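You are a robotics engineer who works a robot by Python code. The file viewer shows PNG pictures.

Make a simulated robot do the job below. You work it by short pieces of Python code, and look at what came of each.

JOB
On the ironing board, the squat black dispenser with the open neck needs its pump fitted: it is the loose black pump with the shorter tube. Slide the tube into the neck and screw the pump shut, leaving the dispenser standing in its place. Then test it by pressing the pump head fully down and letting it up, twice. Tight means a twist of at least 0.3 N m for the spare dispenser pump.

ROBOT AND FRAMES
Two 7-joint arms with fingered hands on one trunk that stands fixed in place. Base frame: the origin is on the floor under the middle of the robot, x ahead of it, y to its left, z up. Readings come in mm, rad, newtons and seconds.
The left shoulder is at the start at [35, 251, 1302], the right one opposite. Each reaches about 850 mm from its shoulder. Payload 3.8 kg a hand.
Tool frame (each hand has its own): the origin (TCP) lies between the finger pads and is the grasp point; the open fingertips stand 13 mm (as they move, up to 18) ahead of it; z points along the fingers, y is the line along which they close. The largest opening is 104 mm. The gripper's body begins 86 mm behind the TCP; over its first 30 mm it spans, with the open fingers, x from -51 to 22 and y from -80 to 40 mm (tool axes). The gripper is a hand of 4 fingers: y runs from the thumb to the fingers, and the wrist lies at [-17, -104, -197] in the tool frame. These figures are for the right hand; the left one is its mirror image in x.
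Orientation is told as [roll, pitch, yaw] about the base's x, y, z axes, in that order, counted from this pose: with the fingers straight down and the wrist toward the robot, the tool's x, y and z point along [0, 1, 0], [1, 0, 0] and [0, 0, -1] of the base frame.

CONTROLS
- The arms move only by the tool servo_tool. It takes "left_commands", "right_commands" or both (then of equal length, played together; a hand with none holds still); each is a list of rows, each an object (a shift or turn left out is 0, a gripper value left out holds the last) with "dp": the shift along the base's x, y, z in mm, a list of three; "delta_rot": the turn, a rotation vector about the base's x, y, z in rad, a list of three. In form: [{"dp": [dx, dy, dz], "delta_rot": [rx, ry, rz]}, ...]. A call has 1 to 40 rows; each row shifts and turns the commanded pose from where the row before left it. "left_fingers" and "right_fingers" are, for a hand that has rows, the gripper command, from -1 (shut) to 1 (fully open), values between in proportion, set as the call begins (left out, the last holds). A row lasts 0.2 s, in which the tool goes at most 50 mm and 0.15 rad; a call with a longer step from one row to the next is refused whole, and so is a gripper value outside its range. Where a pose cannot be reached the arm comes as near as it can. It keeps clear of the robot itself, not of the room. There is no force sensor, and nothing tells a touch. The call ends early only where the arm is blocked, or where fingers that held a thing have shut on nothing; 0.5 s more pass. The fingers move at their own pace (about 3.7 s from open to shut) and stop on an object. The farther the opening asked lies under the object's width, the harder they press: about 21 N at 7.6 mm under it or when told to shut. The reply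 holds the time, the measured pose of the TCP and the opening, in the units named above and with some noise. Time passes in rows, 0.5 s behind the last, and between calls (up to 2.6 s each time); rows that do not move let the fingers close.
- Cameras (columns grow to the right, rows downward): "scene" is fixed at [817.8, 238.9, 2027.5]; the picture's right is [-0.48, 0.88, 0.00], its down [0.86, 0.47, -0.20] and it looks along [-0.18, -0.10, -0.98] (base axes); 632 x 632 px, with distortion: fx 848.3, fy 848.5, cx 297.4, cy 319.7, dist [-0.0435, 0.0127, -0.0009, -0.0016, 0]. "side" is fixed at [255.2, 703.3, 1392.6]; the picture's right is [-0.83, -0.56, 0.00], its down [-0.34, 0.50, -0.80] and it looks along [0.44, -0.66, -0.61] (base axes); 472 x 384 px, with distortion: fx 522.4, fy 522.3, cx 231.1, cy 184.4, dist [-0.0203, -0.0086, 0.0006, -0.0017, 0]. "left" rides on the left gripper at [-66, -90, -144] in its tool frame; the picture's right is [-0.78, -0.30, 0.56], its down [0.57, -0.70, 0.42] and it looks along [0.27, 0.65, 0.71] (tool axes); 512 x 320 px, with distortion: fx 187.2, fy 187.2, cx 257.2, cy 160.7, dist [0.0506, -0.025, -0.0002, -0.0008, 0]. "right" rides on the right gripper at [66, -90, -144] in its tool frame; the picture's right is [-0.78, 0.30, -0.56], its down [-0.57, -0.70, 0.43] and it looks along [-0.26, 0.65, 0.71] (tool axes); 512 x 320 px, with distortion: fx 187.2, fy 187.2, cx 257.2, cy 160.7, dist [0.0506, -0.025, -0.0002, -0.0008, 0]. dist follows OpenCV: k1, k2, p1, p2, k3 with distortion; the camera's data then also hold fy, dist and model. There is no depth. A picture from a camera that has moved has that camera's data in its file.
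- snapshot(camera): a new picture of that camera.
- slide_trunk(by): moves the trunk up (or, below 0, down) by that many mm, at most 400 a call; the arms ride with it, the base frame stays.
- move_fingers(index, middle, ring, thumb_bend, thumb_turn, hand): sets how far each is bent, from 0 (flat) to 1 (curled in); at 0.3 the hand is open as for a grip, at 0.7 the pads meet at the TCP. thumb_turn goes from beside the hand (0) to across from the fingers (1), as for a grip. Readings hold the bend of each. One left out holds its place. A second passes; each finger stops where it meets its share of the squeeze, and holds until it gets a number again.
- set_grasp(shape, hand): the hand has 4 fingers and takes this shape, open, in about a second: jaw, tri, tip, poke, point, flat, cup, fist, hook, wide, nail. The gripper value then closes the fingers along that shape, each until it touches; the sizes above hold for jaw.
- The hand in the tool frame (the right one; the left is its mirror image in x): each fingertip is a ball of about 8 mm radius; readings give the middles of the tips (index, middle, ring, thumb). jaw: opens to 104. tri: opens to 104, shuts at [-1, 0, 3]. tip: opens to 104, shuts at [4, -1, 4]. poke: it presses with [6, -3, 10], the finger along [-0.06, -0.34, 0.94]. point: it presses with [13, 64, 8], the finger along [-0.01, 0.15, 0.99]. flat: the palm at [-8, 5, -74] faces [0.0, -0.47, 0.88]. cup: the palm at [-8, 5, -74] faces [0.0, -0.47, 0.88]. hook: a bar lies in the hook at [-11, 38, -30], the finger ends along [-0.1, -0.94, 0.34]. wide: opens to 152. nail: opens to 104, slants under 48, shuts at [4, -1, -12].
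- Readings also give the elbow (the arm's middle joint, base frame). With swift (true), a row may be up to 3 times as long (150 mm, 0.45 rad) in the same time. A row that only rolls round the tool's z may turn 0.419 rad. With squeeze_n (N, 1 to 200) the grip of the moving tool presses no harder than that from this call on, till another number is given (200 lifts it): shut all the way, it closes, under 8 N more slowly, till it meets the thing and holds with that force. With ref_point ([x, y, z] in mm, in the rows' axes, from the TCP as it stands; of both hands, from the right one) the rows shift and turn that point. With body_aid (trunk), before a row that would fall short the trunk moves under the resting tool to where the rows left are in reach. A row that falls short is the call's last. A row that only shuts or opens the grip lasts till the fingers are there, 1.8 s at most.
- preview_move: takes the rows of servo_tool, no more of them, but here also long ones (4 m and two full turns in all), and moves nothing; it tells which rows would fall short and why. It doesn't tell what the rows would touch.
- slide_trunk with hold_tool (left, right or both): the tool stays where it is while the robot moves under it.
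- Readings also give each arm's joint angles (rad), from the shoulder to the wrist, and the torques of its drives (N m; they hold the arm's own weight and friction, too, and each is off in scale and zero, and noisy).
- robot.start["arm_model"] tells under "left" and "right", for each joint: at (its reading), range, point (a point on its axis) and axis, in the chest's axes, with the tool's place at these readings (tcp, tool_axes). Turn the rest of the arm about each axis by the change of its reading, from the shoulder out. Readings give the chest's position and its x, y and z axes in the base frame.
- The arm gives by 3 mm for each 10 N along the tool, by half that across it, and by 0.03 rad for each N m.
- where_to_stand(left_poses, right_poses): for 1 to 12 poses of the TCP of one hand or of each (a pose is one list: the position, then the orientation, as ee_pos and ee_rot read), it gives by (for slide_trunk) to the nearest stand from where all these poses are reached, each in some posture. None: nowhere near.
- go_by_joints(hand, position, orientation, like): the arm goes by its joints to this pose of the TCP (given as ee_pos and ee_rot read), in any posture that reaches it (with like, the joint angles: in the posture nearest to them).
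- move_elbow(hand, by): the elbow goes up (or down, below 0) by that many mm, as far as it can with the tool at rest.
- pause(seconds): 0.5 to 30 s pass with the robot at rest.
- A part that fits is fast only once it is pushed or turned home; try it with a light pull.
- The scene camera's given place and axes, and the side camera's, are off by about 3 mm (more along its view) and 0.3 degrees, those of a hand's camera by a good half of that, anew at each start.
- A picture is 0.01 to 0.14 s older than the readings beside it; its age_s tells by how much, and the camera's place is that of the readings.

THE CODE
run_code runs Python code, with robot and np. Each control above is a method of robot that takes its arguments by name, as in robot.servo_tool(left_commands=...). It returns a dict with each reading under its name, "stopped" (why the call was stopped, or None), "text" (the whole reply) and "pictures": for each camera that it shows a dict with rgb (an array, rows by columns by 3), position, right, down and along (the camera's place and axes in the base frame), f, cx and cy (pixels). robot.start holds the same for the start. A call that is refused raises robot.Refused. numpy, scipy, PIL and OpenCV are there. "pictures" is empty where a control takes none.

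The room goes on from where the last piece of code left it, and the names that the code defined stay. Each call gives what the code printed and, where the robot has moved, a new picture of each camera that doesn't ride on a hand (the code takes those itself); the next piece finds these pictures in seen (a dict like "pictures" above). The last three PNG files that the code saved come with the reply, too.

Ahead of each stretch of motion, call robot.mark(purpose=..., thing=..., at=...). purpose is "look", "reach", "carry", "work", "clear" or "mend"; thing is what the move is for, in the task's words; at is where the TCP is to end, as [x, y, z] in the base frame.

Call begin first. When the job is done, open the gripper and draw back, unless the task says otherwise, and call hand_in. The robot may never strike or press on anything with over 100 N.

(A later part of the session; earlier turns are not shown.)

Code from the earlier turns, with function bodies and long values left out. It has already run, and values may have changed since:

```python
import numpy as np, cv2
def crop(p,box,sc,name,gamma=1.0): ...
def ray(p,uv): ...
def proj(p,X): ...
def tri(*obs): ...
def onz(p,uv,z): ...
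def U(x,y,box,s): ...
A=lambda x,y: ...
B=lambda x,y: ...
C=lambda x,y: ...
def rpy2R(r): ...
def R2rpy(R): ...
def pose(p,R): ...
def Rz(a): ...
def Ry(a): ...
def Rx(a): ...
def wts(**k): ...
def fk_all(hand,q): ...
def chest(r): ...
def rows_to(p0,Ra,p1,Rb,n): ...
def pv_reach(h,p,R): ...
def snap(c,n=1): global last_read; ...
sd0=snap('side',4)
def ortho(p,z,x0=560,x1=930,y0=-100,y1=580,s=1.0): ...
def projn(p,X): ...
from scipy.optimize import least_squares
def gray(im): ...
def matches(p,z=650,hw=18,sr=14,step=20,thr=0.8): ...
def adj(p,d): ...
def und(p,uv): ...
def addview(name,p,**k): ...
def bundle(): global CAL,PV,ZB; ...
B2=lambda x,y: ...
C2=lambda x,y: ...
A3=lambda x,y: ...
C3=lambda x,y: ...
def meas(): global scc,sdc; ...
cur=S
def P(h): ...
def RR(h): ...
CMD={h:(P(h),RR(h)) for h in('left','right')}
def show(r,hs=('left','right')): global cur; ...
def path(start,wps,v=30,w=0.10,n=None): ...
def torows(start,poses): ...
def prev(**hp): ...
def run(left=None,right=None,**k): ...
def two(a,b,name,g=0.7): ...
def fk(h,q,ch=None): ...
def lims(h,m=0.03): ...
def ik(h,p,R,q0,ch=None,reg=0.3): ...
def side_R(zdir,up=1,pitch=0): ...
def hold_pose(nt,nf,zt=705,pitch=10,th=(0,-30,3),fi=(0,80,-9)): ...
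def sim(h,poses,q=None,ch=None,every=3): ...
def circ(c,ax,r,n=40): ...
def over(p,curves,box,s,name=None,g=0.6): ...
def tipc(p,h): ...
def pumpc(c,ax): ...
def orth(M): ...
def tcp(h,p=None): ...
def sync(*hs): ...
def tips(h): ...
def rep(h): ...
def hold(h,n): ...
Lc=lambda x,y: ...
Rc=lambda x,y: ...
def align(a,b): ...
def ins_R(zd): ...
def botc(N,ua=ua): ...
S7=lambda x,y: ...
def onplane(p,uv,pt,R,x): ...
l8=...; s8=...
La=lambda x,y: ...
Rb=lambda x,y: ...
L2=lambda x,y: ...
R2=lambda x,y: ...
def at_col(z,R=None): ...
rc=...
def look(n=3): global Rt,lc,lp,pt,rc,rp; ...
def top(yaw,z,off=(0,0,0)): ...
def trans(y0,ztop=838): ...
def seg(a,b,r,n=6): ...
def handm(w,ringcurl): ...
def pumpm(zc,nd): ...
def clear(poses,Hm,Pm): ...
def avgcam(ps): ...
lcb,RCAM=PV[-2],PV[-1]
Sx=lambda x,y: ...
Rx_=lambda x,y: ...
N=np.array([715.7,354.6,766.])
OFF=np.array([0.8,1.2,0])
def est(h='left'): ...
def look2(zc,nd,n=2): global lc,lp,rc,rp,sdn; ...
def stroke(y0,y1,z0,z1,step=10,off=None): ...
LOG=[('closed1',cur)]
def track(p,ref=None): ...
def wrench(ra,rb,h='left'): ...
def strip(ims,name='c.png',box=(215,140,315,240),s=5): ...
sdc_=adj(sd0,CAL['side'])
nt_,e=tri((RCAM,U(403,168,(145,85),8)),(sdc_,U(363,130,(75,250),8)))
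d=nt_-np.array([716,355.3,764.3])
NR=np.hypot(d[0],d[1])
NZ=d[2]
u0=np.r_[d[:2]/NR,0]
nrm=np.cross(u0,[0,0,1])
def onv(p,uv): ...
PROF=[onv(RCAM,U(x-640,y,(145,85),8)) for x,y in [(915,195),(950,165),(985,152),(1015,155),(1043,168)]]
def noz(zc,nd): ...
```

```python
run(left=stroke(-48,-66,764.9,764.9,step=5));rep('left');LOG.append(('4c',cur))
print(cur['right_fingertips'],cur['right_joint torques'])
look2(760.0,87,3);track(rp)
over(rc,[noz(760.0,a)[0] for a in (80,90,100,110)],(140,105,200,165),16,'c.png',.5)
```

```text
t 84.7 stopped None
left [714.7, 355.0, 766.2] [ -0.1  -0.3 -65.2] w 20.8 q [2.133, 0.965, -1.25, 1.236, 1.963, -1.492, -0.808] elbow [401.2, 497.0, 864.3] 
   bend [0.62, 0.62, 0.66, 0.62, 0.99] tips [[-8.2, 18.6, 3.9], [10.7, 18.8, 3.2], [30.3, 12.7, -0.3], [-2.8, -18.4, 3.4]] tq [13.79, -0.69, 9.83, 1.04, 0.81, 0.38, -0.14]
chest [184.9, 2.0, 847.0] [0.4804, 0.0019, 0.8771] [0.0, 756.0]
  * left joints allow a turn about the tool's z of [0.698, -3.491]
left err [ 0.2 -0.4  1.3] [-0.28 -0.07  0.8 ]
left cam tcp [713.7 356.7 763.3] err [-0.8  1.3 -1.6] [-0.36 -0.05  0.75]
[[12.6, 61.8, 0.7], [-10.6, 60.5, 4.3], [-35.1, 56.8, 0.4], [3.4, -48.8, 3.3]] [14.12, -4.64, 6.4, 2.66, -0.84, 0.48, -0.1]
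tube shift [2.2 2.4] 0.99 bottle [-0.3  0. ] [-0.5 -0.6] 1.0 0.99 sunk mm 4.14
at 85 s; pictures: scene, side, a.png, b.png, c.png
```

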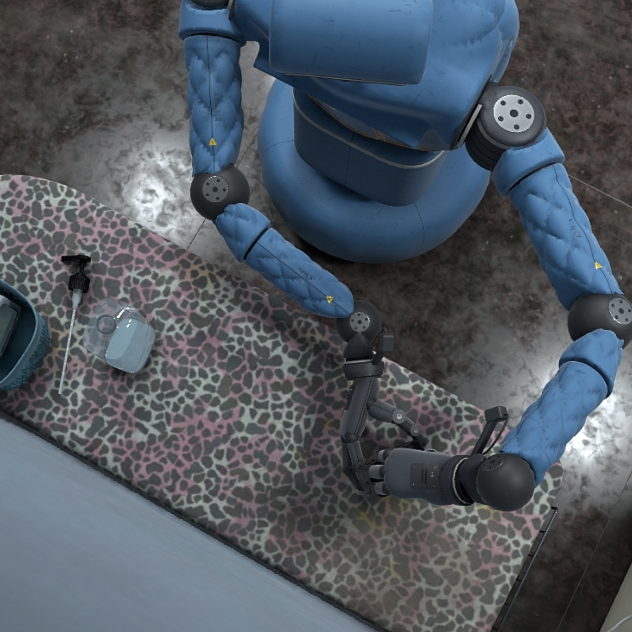

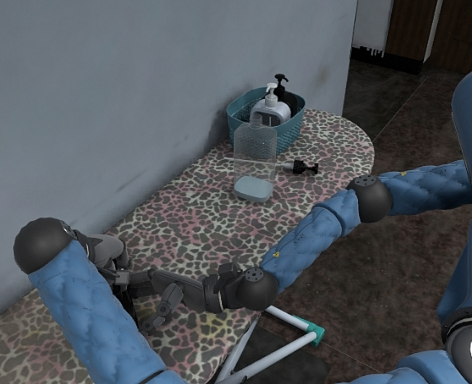

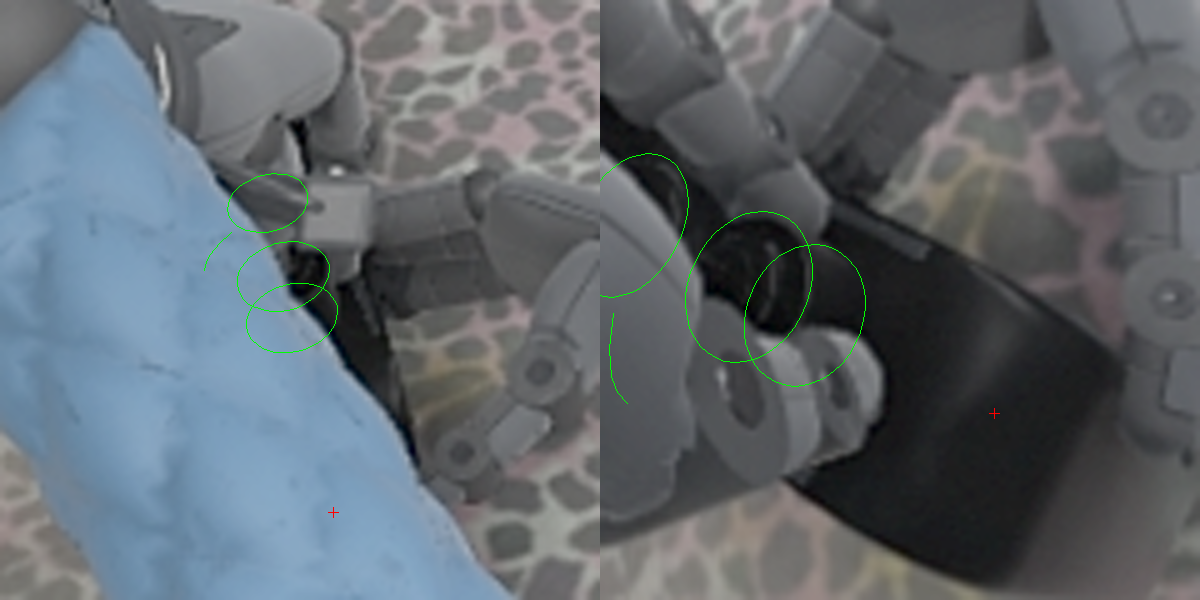

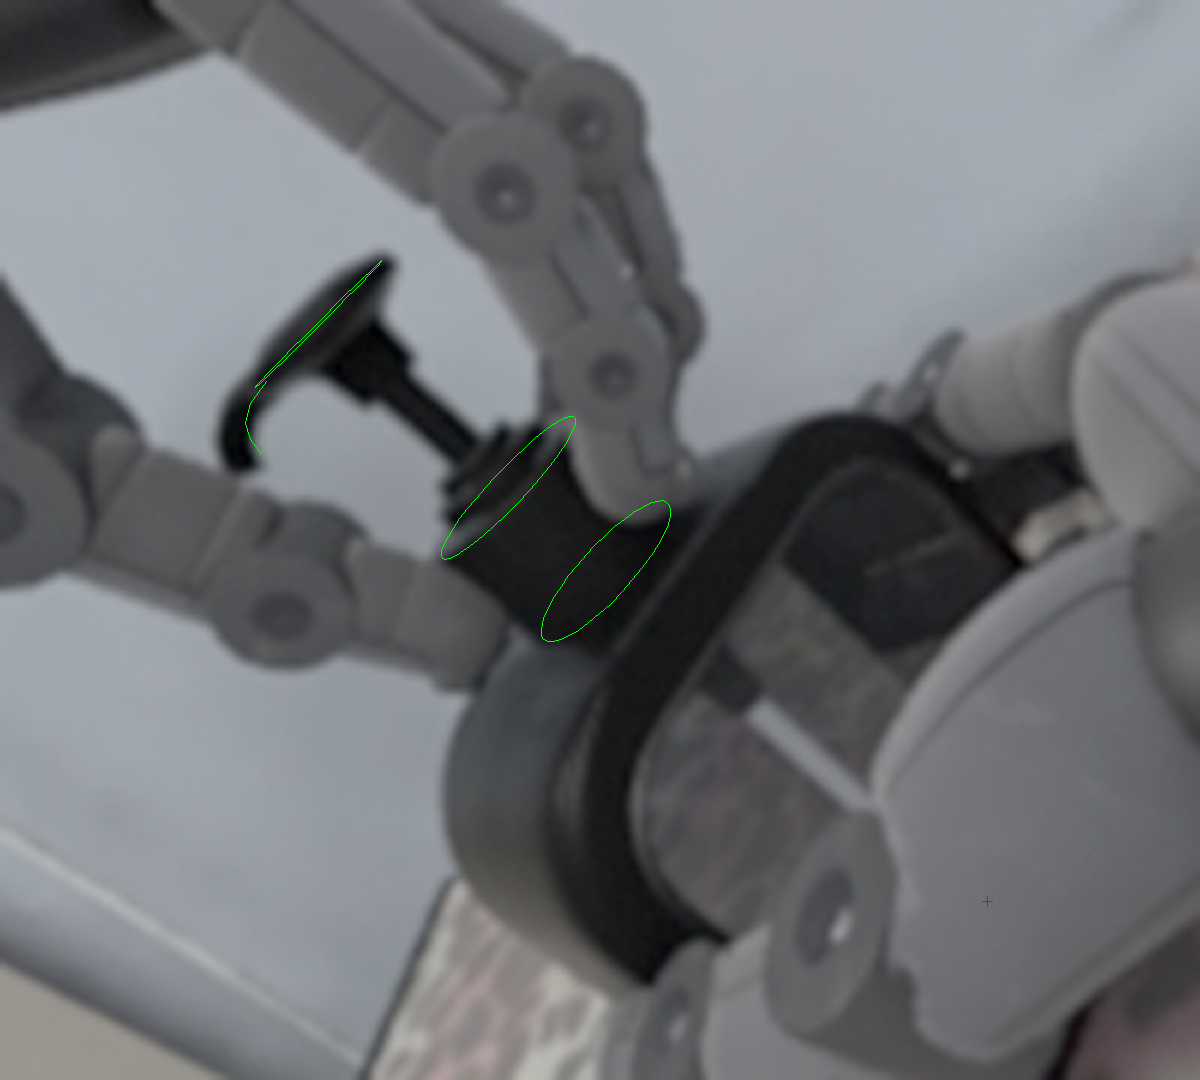

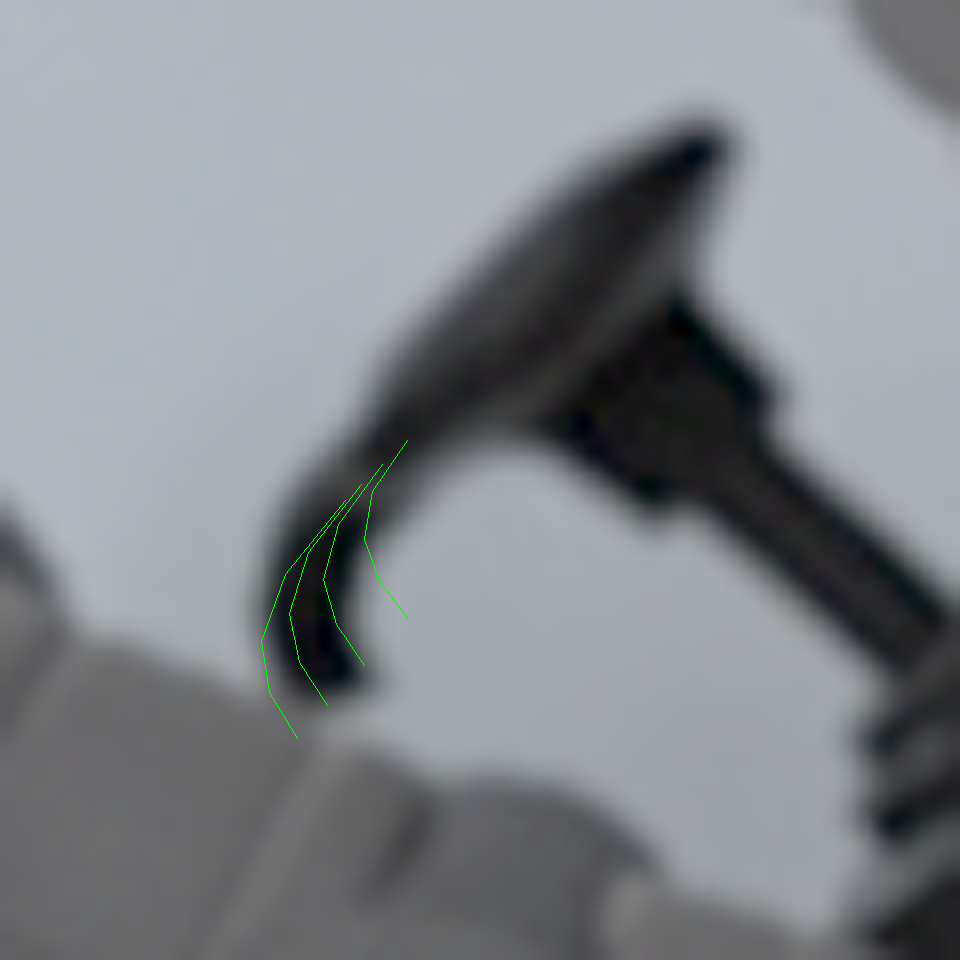

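```python
free=[([-0.264,0.913,0.398,2.515,0.836,-1.525,0.525],[3.57,8.36,7.11,2.2,-0.43,0.59,0.05],.0413),
([1.042,0.429,-0.579,1.309,1.016,-1.412,-0.326],[15.27,1.8,7.22,3.42,0.48,0.6,0.08],.0425),
([1.063,0.529,-0.476,1.73,0.993,-1.539,-0.145],[12.78,2.08,6.87,2.82,0.17,0.71,0.01],.2579),
([1.215,0.546,-0.435,1.843,1.059,-1.686,-0.04],[12.63,2.02,7.09,2.21,0.05,0.67,0.04],.3288),
([1.412,0.307,-0.586,1.368,1.127,-1.564,-0.578],[15.5,0.49,6.87,2.92,0.53,0.57,0.08],.3326),
([1.709,0.305,-0.496,1.564,1.204,-1.812,-0.361],[14.38,-0.56,6.18,2.02,0.12,0.67,0.04],.478),
([1.878,0.042,-0.733,0.805,1.344,-1.576,-1.105],[17.6,-0.8,6.0,3.52,0.71,0.45,0.1],.478),
([1.869,-0.016,-0.74,0.642,1.332,-1.527,-1.246],[17.04,-0.71,4.99,3.43,0.93,0.25,0.1],.478),
([1.239,0.62,0.293,1.557,1.997,-1.375,-2.316],[11.9,6.47,3.42,2.92,1.03,0.75,0.06],.478),
([1.0,0.532,0.389,1.566,2.002,-1.443,-2.527],[10.69,7.82,3.47,3.66,1.24,0.58,0.07],.478),
([2.269,0.805,-1.246,1.6,1.016,-2.026,1.403],[12.84,-2.16,9.45,-0.19,-0.92,0.14,0.02],.478),
([2.253,0.887,-1.421,1.714,1.063,-1.859,1.499],[12.88,-2.27,9.59,-0.48,-0.99,0.18,0.06],.479)]
LG=dict(LOG)
for k in ['open1','pre2','pre3','pre4']: free.append((LG[k]['left_joint angles'],LG[k]['left_joint torques'],.479))
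def regr(q,s):
    p,R,Pj,Ax=fk('left',q,(np.zeros(3),Ry(np.degrees(np.arcsin(s)))));up=np.array([0,0,9.81e-3]);cols=[]
    for X,n in [(Pj[3],3),((Pj[3]+Pj[5])/2,4),(Pj[4],4)]:
        c=np.einsum('ij,ij->i',Ax,np.cross(X-Pj,up));c[n:]=0;cols.append(c)
    c=np.einsum('ij,ij->i',Ax,np.cross(Pj[2]-Pj,up));c[2:]=0;cols.append(c)
    for k in range(3): cols.append(Ax@np.cross(R[:,k]*100,up))
    return np.c_[np.array(cols).T,np.eye(7)]
sg=np.array([.35,.3,.3,.2,.06,.06,.02])
Y=[regr(q,s) for q,t,s in free];Tq=np.array([t for q,t,s in free])
def resg(x): return np.r_[np.concatenate([((y[:,:7]@x[:7])*(1+x[14:])+x[7:14]-t)/sg for y,t in zip(Y,Tq)]),x[14:]/.05]
xg=least_squares(resg,np.zeros(21)).x
def grav(q,s=.479): return (regr(q,s)[:,:7]@xg[:7])*(1+xg[14:])+xg[7:14]
rs=np.array([t-grav(q,s) for q,t,s in free]);print(rs.std(0).round(3))
def twist(r,name=''):
    q=r['left_joint angles'];p,R,Pj,Ax=fk('left',q,chest(r));p=p+R@[0.8,1.2,4]
    J=np.vstack([R.T@np.cross(Ax,p-Pj).T/1000,R.T@Ax.T]);d=np.array(r['left_joint torques'])-grav(q)
    Am=np.vstack([J.T/sg[:,None],np.diag([0,0,0,1/.08,1/.04,0])]);x=np.linalg.lstsq(Am,np.r_[d/sg,np.zeros(6)],rcond=None)[0]
    print(name,'d',d.round(2),'F tool',x[:3].round(1),'T',x[3:].round(3),'sd Tz',np.sqrt(np.linalg.inv(Am.T@Am)[5,5]).round(3))
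for k,r in LOG: twist(r,k)
```

```text
[0.401 0.407 0.316 0.194 0.066 0.063 0.024]
closed1 d [ 0.07  0.18  0.3   0.64  0.14  0.08 -0.04] F tool [-0.1 -1.  -0.4] T [-0.018 -0.016  0.053] sd Tz 0.033
end1 d [-0.86  0.27 -1.82 -0.56 -1.09  0.79 -0.2 ] F tool [ 4.  -2.9  3.8] T [ 0.133 -0.012 -0.012] sd Tz 0.032
open1 d [ 0.58  0.37 -0.01  0.45  0.04  0.06  0.02] F tool [ 0.1 -0.1 -1. ] T [ 0.037  0.004 -0.025] sd Tz 0.032
pre2 d [-0.35 -0.21  0.07  0.11  0.01  0.02 -0.03] F tool [-0.1 -0.1  0.3] T [-0.022  0.004  0.03 ] sd Tz 0.033
closed2 d [-0.1  -0.23 -0.35  0.35  0.06  0.02 -0.02] F tool [-0.1 -0.4  0.4] T [-0.047  0.003  0.015] sd Tz 0.033
end2 d [ 0.01 -0.71 -1.01  0.05 -0.48  0.66 -0.15] F tool [ 3.2 -0.7  1.7] T [ 0.137 -0.012  0.02 ] sd Tz 0.032
pre3 d [ 0.58 -0.27 -0.18 -0.19 -0.08 -0.06  0.  ] F tool [ 0.2  0.1 -0.6] T [-0.007  0.011 -0.013] sd Tz 0.033
closed3 d [ 0.29 -0.54  0.5   0.14  0.26 -0.03 -0.05] F tool [ 0.2 -1.5 -0.9] T [0.037 0.003 0.032] sd Tz 0.033
mid3 d [-0.46  0.24  0.39  0.25 -0.06  0.   -0.03] F tool [ 0.1 -0.1  0.1] T [-0.021  0.009  0.02 ] sd Tz 0.034
end3 d [-0.18 -1.09 -0.63  0.24 -0.28  0.74 -0.11] F tool [3.3 0.4 1.8] T [ 0.119 -0.009 -0.021] sd Tz 0.032
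pre4 d [-0.15 -0.1   0.41  0.25  0.06  0.15  0.02] F tool [-0.6 -0.4 -0.1] T [ 0.003 -0.008 -0.   ] sd Tz 0.033
closed4 d [ 0.31 -0.06  0.3   0.48  0.61 -0.05 -0.01] F tool [ 0.5 -2.7 -0.5] T [ 0.091 -0.017 -0.039] sd Tz 0.033
4a d [-0.23  0.8   0.5   0.04 -0.02 -0.04 -0.1 ] F tool [ 0.7 -0.6 -0.5] T [-0.022 -0.018  0.102] sd Tz 0.034
4b d [ 0.18 -0.18  0.76  0.6   0.11 -0.18 -0.13] F tool [-0.6 -0.6 -0.9] T [0.043 0.018 0.179] sd Tz 0.034
4c d [ 0.6   0.24  0.63  0.72  0.05 -0.05 -0.2 ] F tool [ 0.1 -0.3 -1.3] T [0.039 0.019 0.24 ] sd Tz 0.033
at 85 s; pictures: none, as the robot has not moved
```

```python
run(left=stroke(-66,-81,764.9,764.9,step=4));rep('left');LOG.append(('4d',cur));twist(cur)
print(cur['right_fingertips'],cur['right_joint torques'])
look2(760.0,87,3);track(rp)
over(rc,[noz(760.0,a)[0] for a in (70,80,90,100)],(140,105,200,165),16,'c.png',.5)
```

```text
t 86.2 stopped None
left [712.6, 355.3, 765.6] [  0.   -0.2 -80.8] w 20.2 q [2.143, 0.864, -1.248, 1.045, 2.03, -1.663, -1.11] elbow [423.4, 479.0, 867.9] 
   bend [0.65, 0.59, 0.66, 0.62, 1.0] tips [[-7.8, 14.0, 4.6], [11.5, 21.2, 4.0], [30.3, 12.7, -0.3], [-0.5, -16.2, 2.9]] tq [13.51, -1.3, 8.6, 0.27, 0.01, 0.99, -0.29]
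chest [183.3, 0.3, 848.9] [0.4786, 0.0017, 0.878] [0.0, 756.0]
  * left joints allow a turn about the tool's z of [0.524, -3.84]
left err [-2.1 -0.4  0.7] [-0.17 -0.03  0.16]
left cam tcp [712.7 356.9 764.1] err [-2.   1.2 -0.8] [-0.16  0.03 -0.11]
 d [-0.51 -0.32  0.12 -0.3  -0.88  0.76 -0.35] F tool [ 5.1 -0.5  1.7] T [0.119 0.005 0.172] sd Tz 0.033
[[13.4, 63.0, 0.5], [-11.0, 59.9, 3.3], [-35.1, 56.8, 0.4], [5.2, -48.6, 3.0]] [12.98, -6.81, 5.5, 3.83, -0.57, 0.97, -0.38]
tube shift [1.7 1.5] 1.0 bottle [-0.3 -0.9] [-0.7 -1.5] 0.99 0.96 sunk mm 3.8
at 86 s; pictures: scene, side, a.png, b.png, c.png
```

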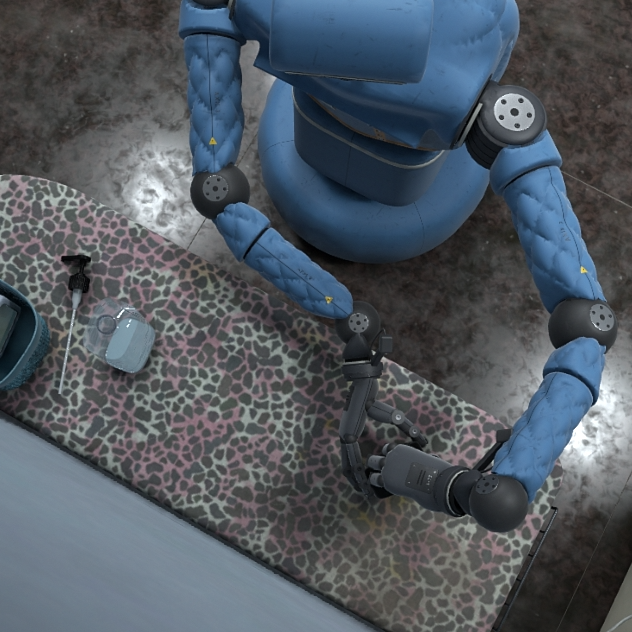

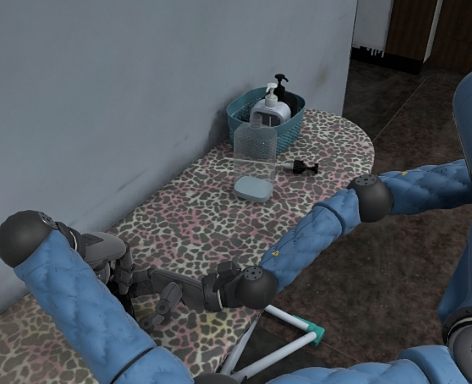

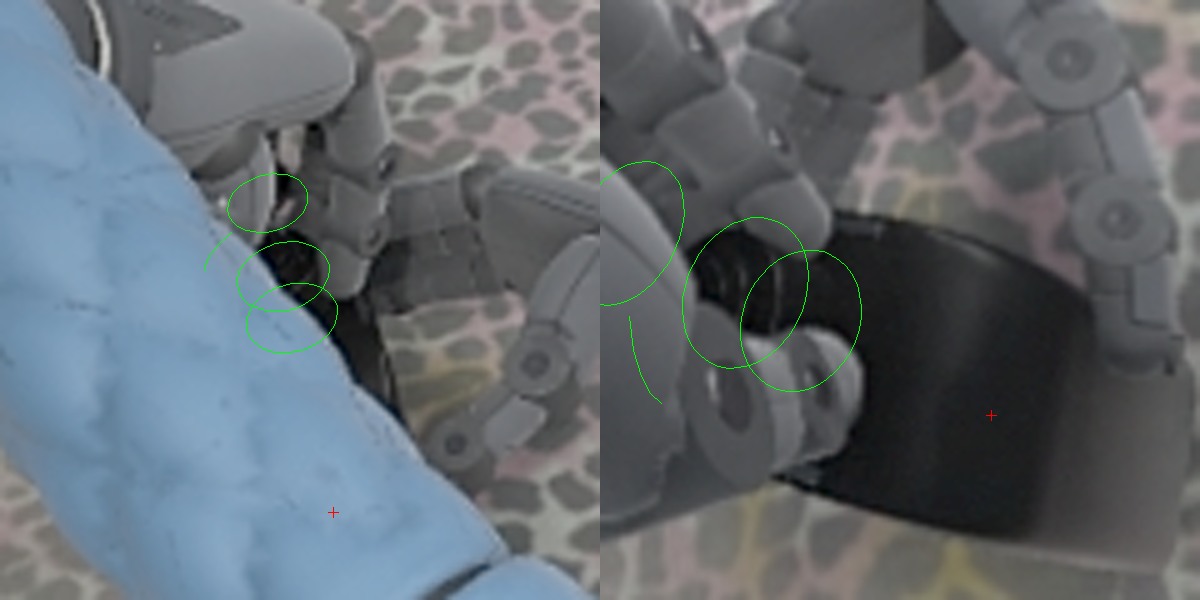

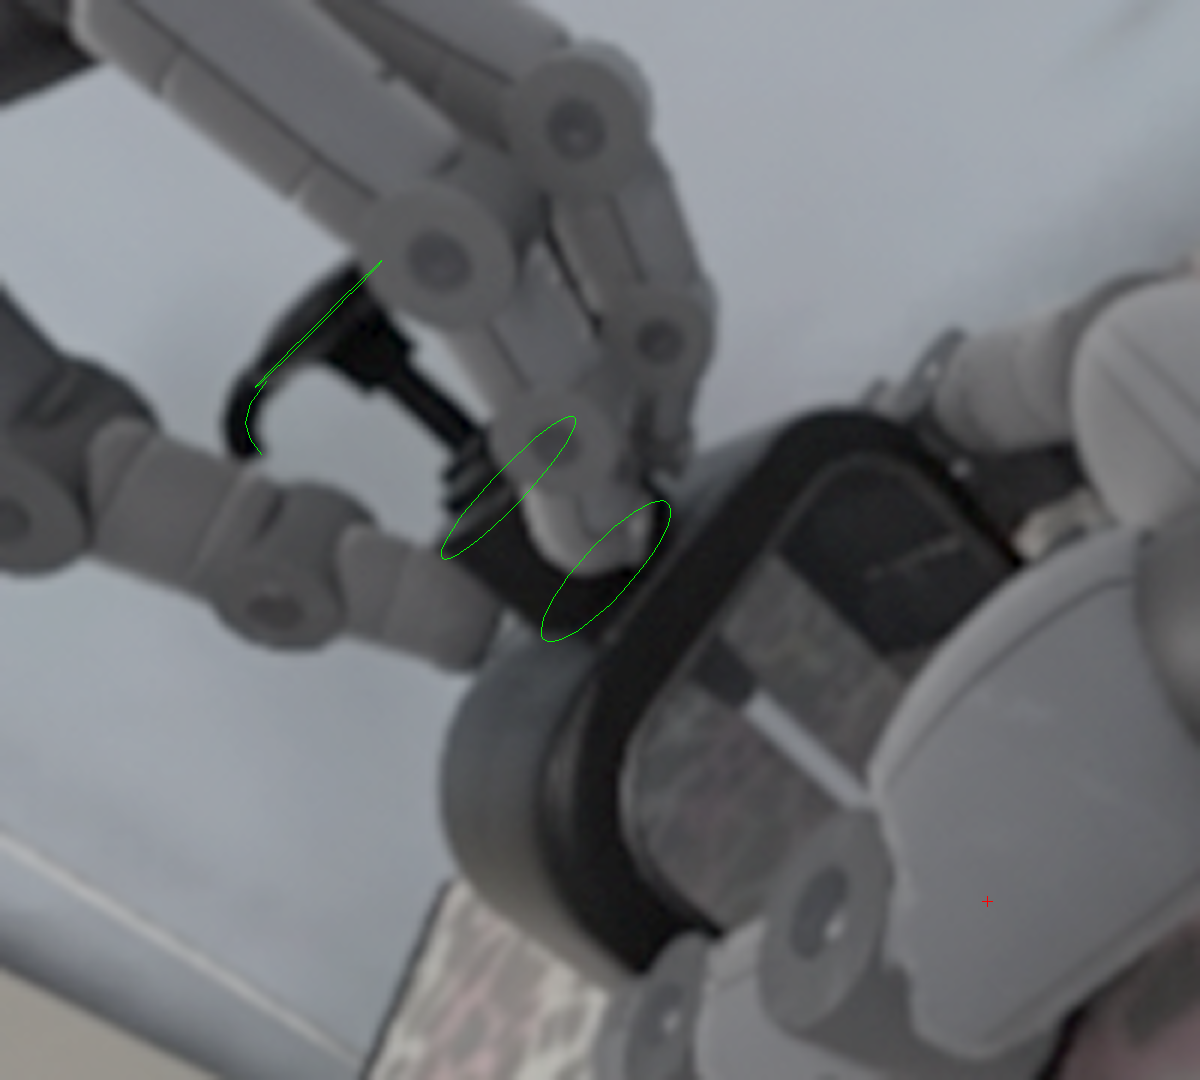

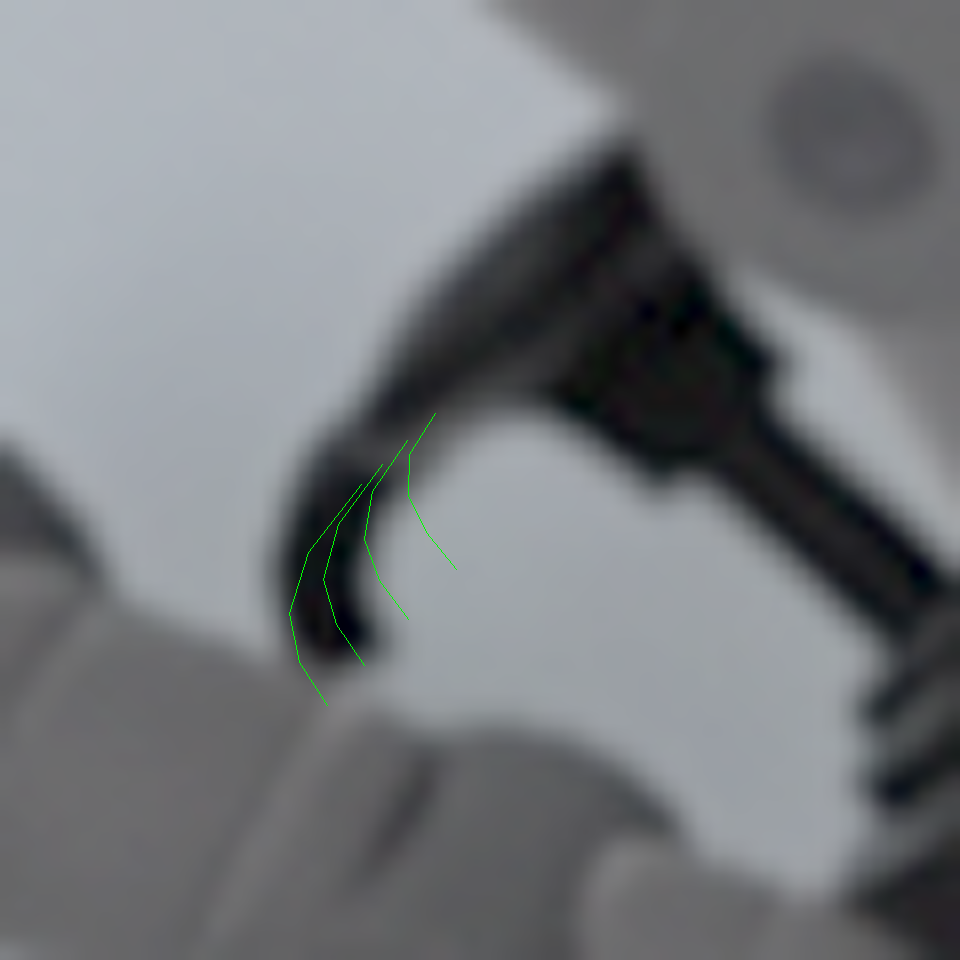

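```python
p8,R8=tcp('left',l8);S8=lambda x,y:U(x,y,(320,380),7)
print('ring',[onplane(s8,S8(*u),p8,R8,40) for u in [(960,215),(830,405),(952,475)]],'thumb',[onplane(s8,S8(*u),p8,R8,11) for u in [(985,605),(830,673)]])
def pumpm(zc,nd):
    c=np.r_[N[:2],zc];u=np.array([np.cos(np.radians(nd)),np.sin(np.radians(nd)),0])
    o=seg(c-[0,0,3],c+[0,0,3],14.2)+seg(c,c+[0,0,40],6)+[np.r_[c+r*u+[0,0,z],2.5] for r,z in PROF]
    o+=[np.r_[q,2.5] for q in circ(c+[0,0,43],[0,0,1],11,16)]
    return np.array(o)
ys=np.arange(-80,81,10);print(ys)
for z in [765,767]: print(clear([top(y,z,OFF) for y in ys],handm(24,True),pumpm(760,93)[12:]))
```

```text
ring [array([ 40. ,  29.7, -77. ]), array([ 40. ,  15.2, -35.3]), array([ 40. ,  -8. , -47.7])] thumb [array([ 11. , -36.1, -49.9]), array([ 11. , -29.3, -16.9])]
[-80 -70 -60 -50 -40 -30 -20 -10   0  10  20  30  40  50  60  70  80]
[-4 -1  3  8 10  7  5  3  2  0  0  0  1  4  8  6  5]
[-5 -2  3  7 11  9  7  5  3  2  1  1  2  5  7  5  4]
at 86 s; pictures: none, as the robot has not moved
```

```python
show(robot.set_grasp(shape='tri',hand='left'),['left']);LOG.append(('open4',cur));rep('left');twist(cur)
bk=stroke(-81,-8,764.9,766.0,step=11)
run(left=bk,left_fingers=-0.2);rep('left');LOG.append(('pre5',cur));twist(cur)
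print(cur['right_fingertips'],cur['right_joint torques'])
look2(760.0,93,3);track(rp);rpre=rp
over(rc,[noz(760.0,a)[0] for a in (70,80,90,100)],(140,105,200,165),16,'c.png',.5)
```

```text
t 87.1 stopped None
left [713.8, 356.7, 764.4] [  0.2  -0.2 -81.4] w 96.5 q [2.143, 0.859, -1.248, 1.037, 2.026, -1.669, -1.121] elbow [425.2, 474.8, 870.2] 
   bend [0.32, 0.32, 0.93, 0.34, 0.98] tips [[-11.7, 56.6, 4.1], [10.7, 57.2, 4.6], [30.2, -8.3, -49.6], [1.0, -55.7, 2.1]] tq [14.54, -1.31, 8.45, 0.7, 0.97, 0.22, 0.02]
chest [183.7, 0.4, 848.7] [0.4791, 0.0017, 0.8777] [0.0, 756.0]
left cam tcp [715.2 355.8 763.4] err [ 0.5  0.1 -1.5] [-0.18 -0.16 -0.45]
 d [ 0.48 -0.34 -0.    0.12  0.09 -0.   -0.04] F tool [ 0.   0.3 -0.5] T [ 0.026 -0.001  0.059] sd Tz 0.033
t 89.4 stopped None
left [715.2, 354.0, 767.0] [-0.1  0.2 -8.5] w 41.4 q [2.243, 1.112, -1.408, 1.712, 1.403, -1.299, 0.475] elbow [360.2, 527.3, 876.3] 
   bend [0.54, 0.54, 0.95, 0.54, 1.0] tips [[-8.7, 27.8, 4.0], [11.3, 28.8, 4.3], [29.7, -6.7, -54.0], [0.5, -29.4, 3.3]] tq [11.66, -2.51, 10.73, 0.14, -0.07, 0.54, 0.01]
chest [183.7, 0.5, 848.5] [0.4793, 0.0018, 0.8777] [0.0, 756.0]
  * left joints allow a turn about the tool's z of [1.745, -2.443]
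left err [0.8 0.  1. ] [-0.02  0.24 -0.48]
left cam tcp [714.7 354.6 765.1] err [ 0.3  0.6 -0.9] [-0.12  0.18 -0.5 ]
 d [ 0.13 -0.57  0.65  0.69  0.27 -0.12 -0.05] F tool [-0.9 -1.7 -1. ] T [0.005 0.02  0.072] sd Tz 0.034
[[13.7, 61.2, 1.0], [-11.4, 60.7, 3.9], [-35.2, 58.4, -0.3], [2.5, -49.8, 3.0]] [15.28, -4.18, 7.28, 2.01, -0.82, 0.18, 0.01]
tube shift [2.6 3. ] 0.99 bottle [-0.4  0.5] [-0.4  0.7] 1.0 0.98 sunk mm 4.25
at 89 s; pictures: scene, side, a.png, b.png, c.png
```

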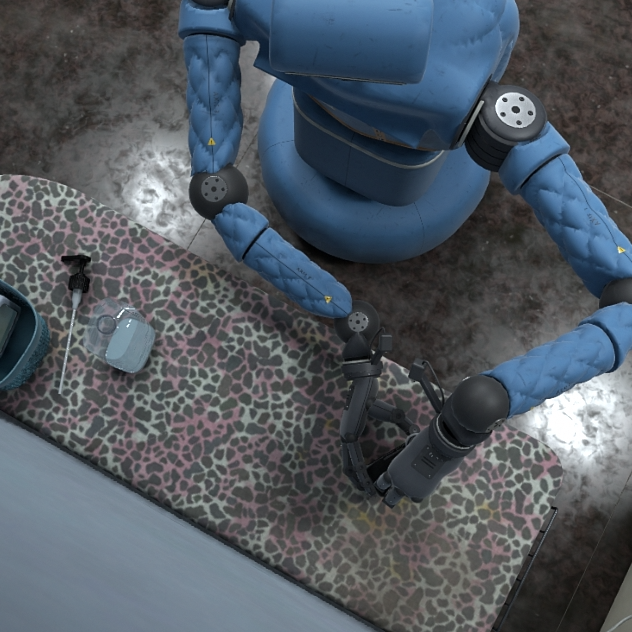

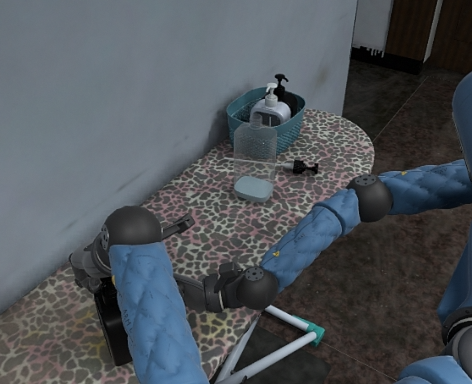

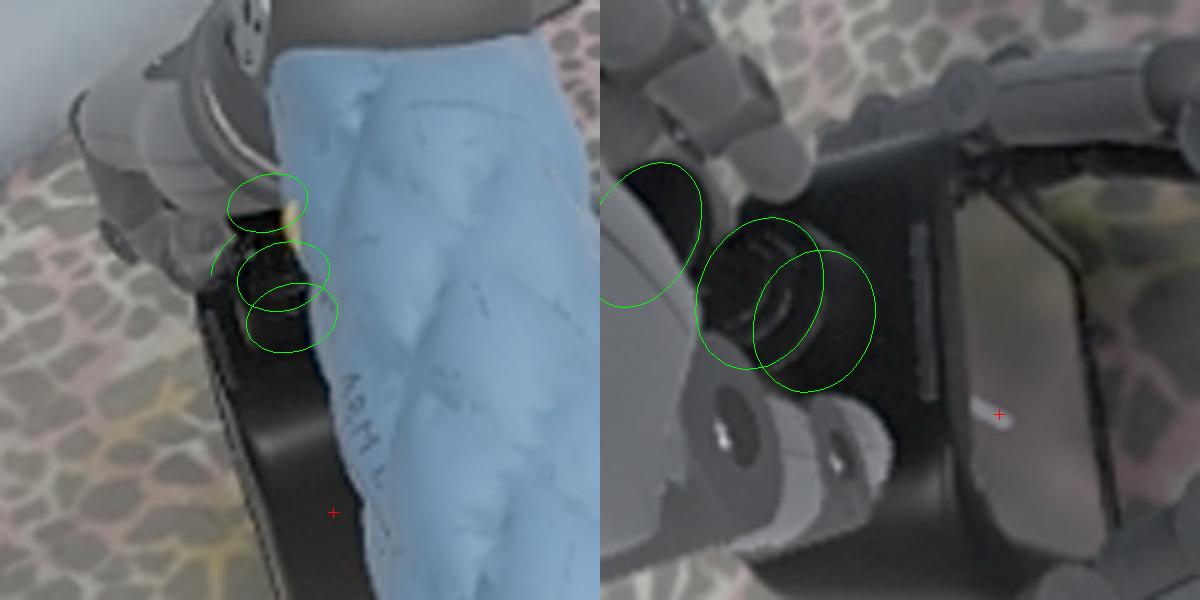

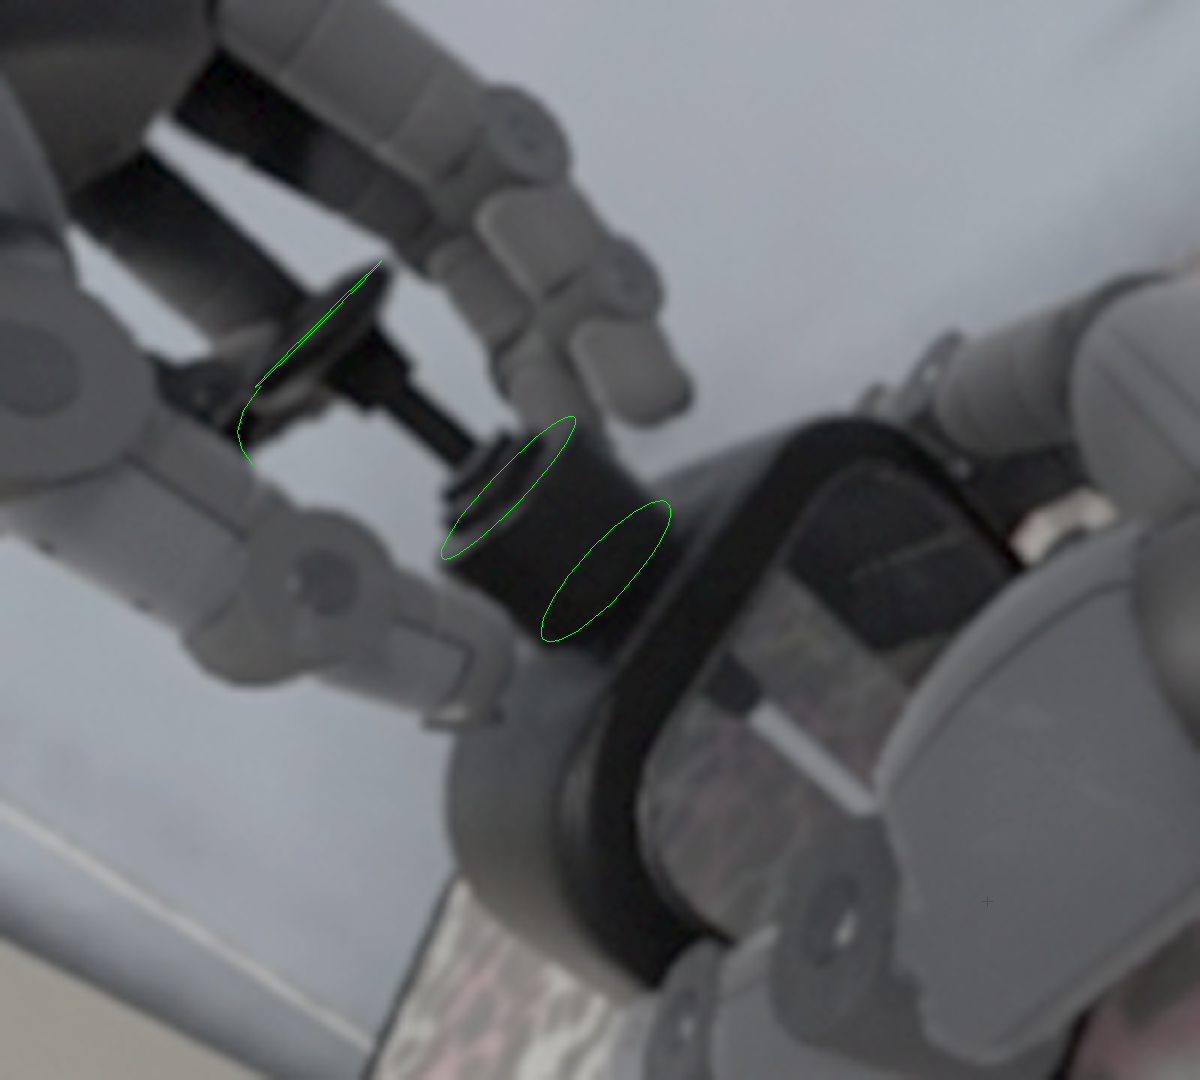

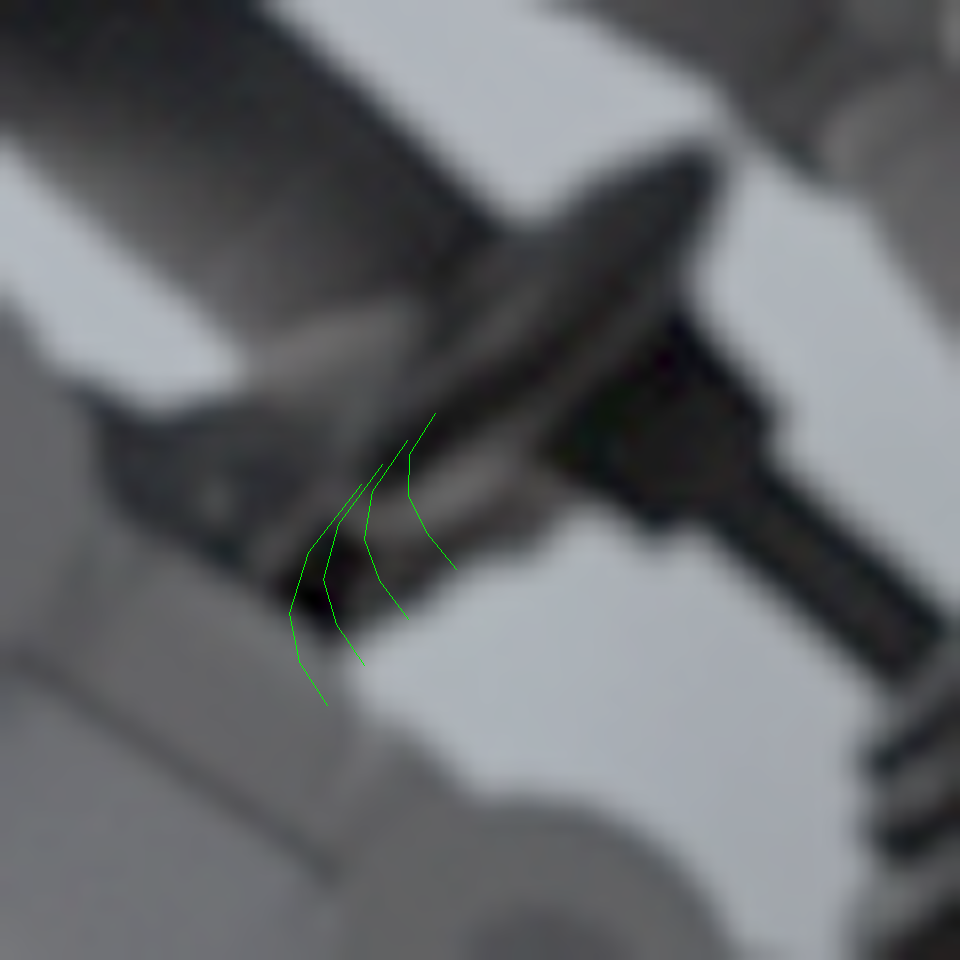

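```python
run(left=[top(-8,766,OFF)]*8,left_fingers=-1,squeeze_n=200);LOG.append(('closed5',cur));rep('left');twist(cur)
if 16<cur['left_width']<30:
    run(left=stroke(-8,-32,766,765.8,step=5));rep('left');LOG.append(('5a',cur));twist(cur)
print(cur['right_fingertips'],cur['right_joint torques'])
look2(760.0,93,3);track(rp)
over(rc,[noz(760.0,a)[0] for a in (70,80,90,100)],(140,105,200,165),16,'c.png',.5)
```

```text
t 92.3 stopped None
left [714.8, 353.7, 766.8] [-0.1  0.1 -8.1] w 21.2 q [2.243, 1.112, -1.408, 1.716, 1.4, -1.299, 0.483] elbow [360.2, 527.3, 876.3] 
   bend [0.62, 0.61, 1.0, 0.61, 1.0] tips [[-8.1, 17.3, 3.9], [11.1, 19.9, 3.3], [30.8, -4.0, -63.8], [-0.3, -20.6, 2.7]] tq [11.73, -2.07, 10.2, 0.18, -0.12, 0.39, 0.09]
chest [183.7, 0.5, 848.5] [0.4793, 0.0018, 0.8776] [0.0, 756.0]
  * left joints allow a turn about the tool's z of [1.745, -2.443]
left err [ 0.4 -0.3  0.8] [-0.04  0.12 -0.08]
left cam tcp [714.3 354.4 764.2] err [-0.1  0.5 -1.8] [-0.16  0.16 -0.16]
 d [ 0.21 -0.13  0.12  0.73  0.23 -0.27  0.03] F tool [-0.7 -2.1 -0.6] T [-0.015  0.025 -0.052] sd Tz 0.034
t 94.2 stopped None
left [715.3, 355.4, 766.0] [ -0.1  -0.2 -31.5] w 21.7 q [2.176, 1.101, -1.328, 1.564, 1.663, -1.262, -0.072] elbow [363.8, 525.3, 867.2] 
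   bend [0.61, 0.63, 1.0, 0.61, 0.98] tips [[-8.7, 18.8, 3.5], [10.3, 17.4, 4.0], [30.8, -4.0, -63.8], [-5.2, -18.9, 2.3]] tq [11.05, -2.21, 9.96, 1.12, 1.23, 0.27, -0.08]
chest [183.8, 0.5, 848.5] [0.4793, 0.0019, 0.8776] [0.0, 756.0]
  * left joints allow a turn about the tool's z of [1.396, -2.967]
left err [1.  0.8 0.2] [-0.17 -0.16  0.54]
left cam tcp [714.1 355.9 765.2] err [-0.2  1.3 -0.6] [-0.16 -0.18  0.44]
 d [-0.8  -0.85 -0.05  1.36  1.07 -0.43 -0.14] F tool [-4.  -1.9  0.3] T [-0.046 -0.023  0.335] sd Tz 0.034
[[13.7, 61.2, 1.0], [-11.4, 60.7, 3.9], [-35.3, 57.0, 0.0], [2.9, -49.2, 3.0]] [15.14, -3.98, 7.28, 1.87, -1.0, 0.16, -0.02]
tube shift [2.3 2.9] 1.0 bottle [-0.2  0.7] [-0.5 -0.3] 1.0 0.98 sunk mm 4.18
at 94 s; pictures: scene, side, a.png, b.png, c.png
```

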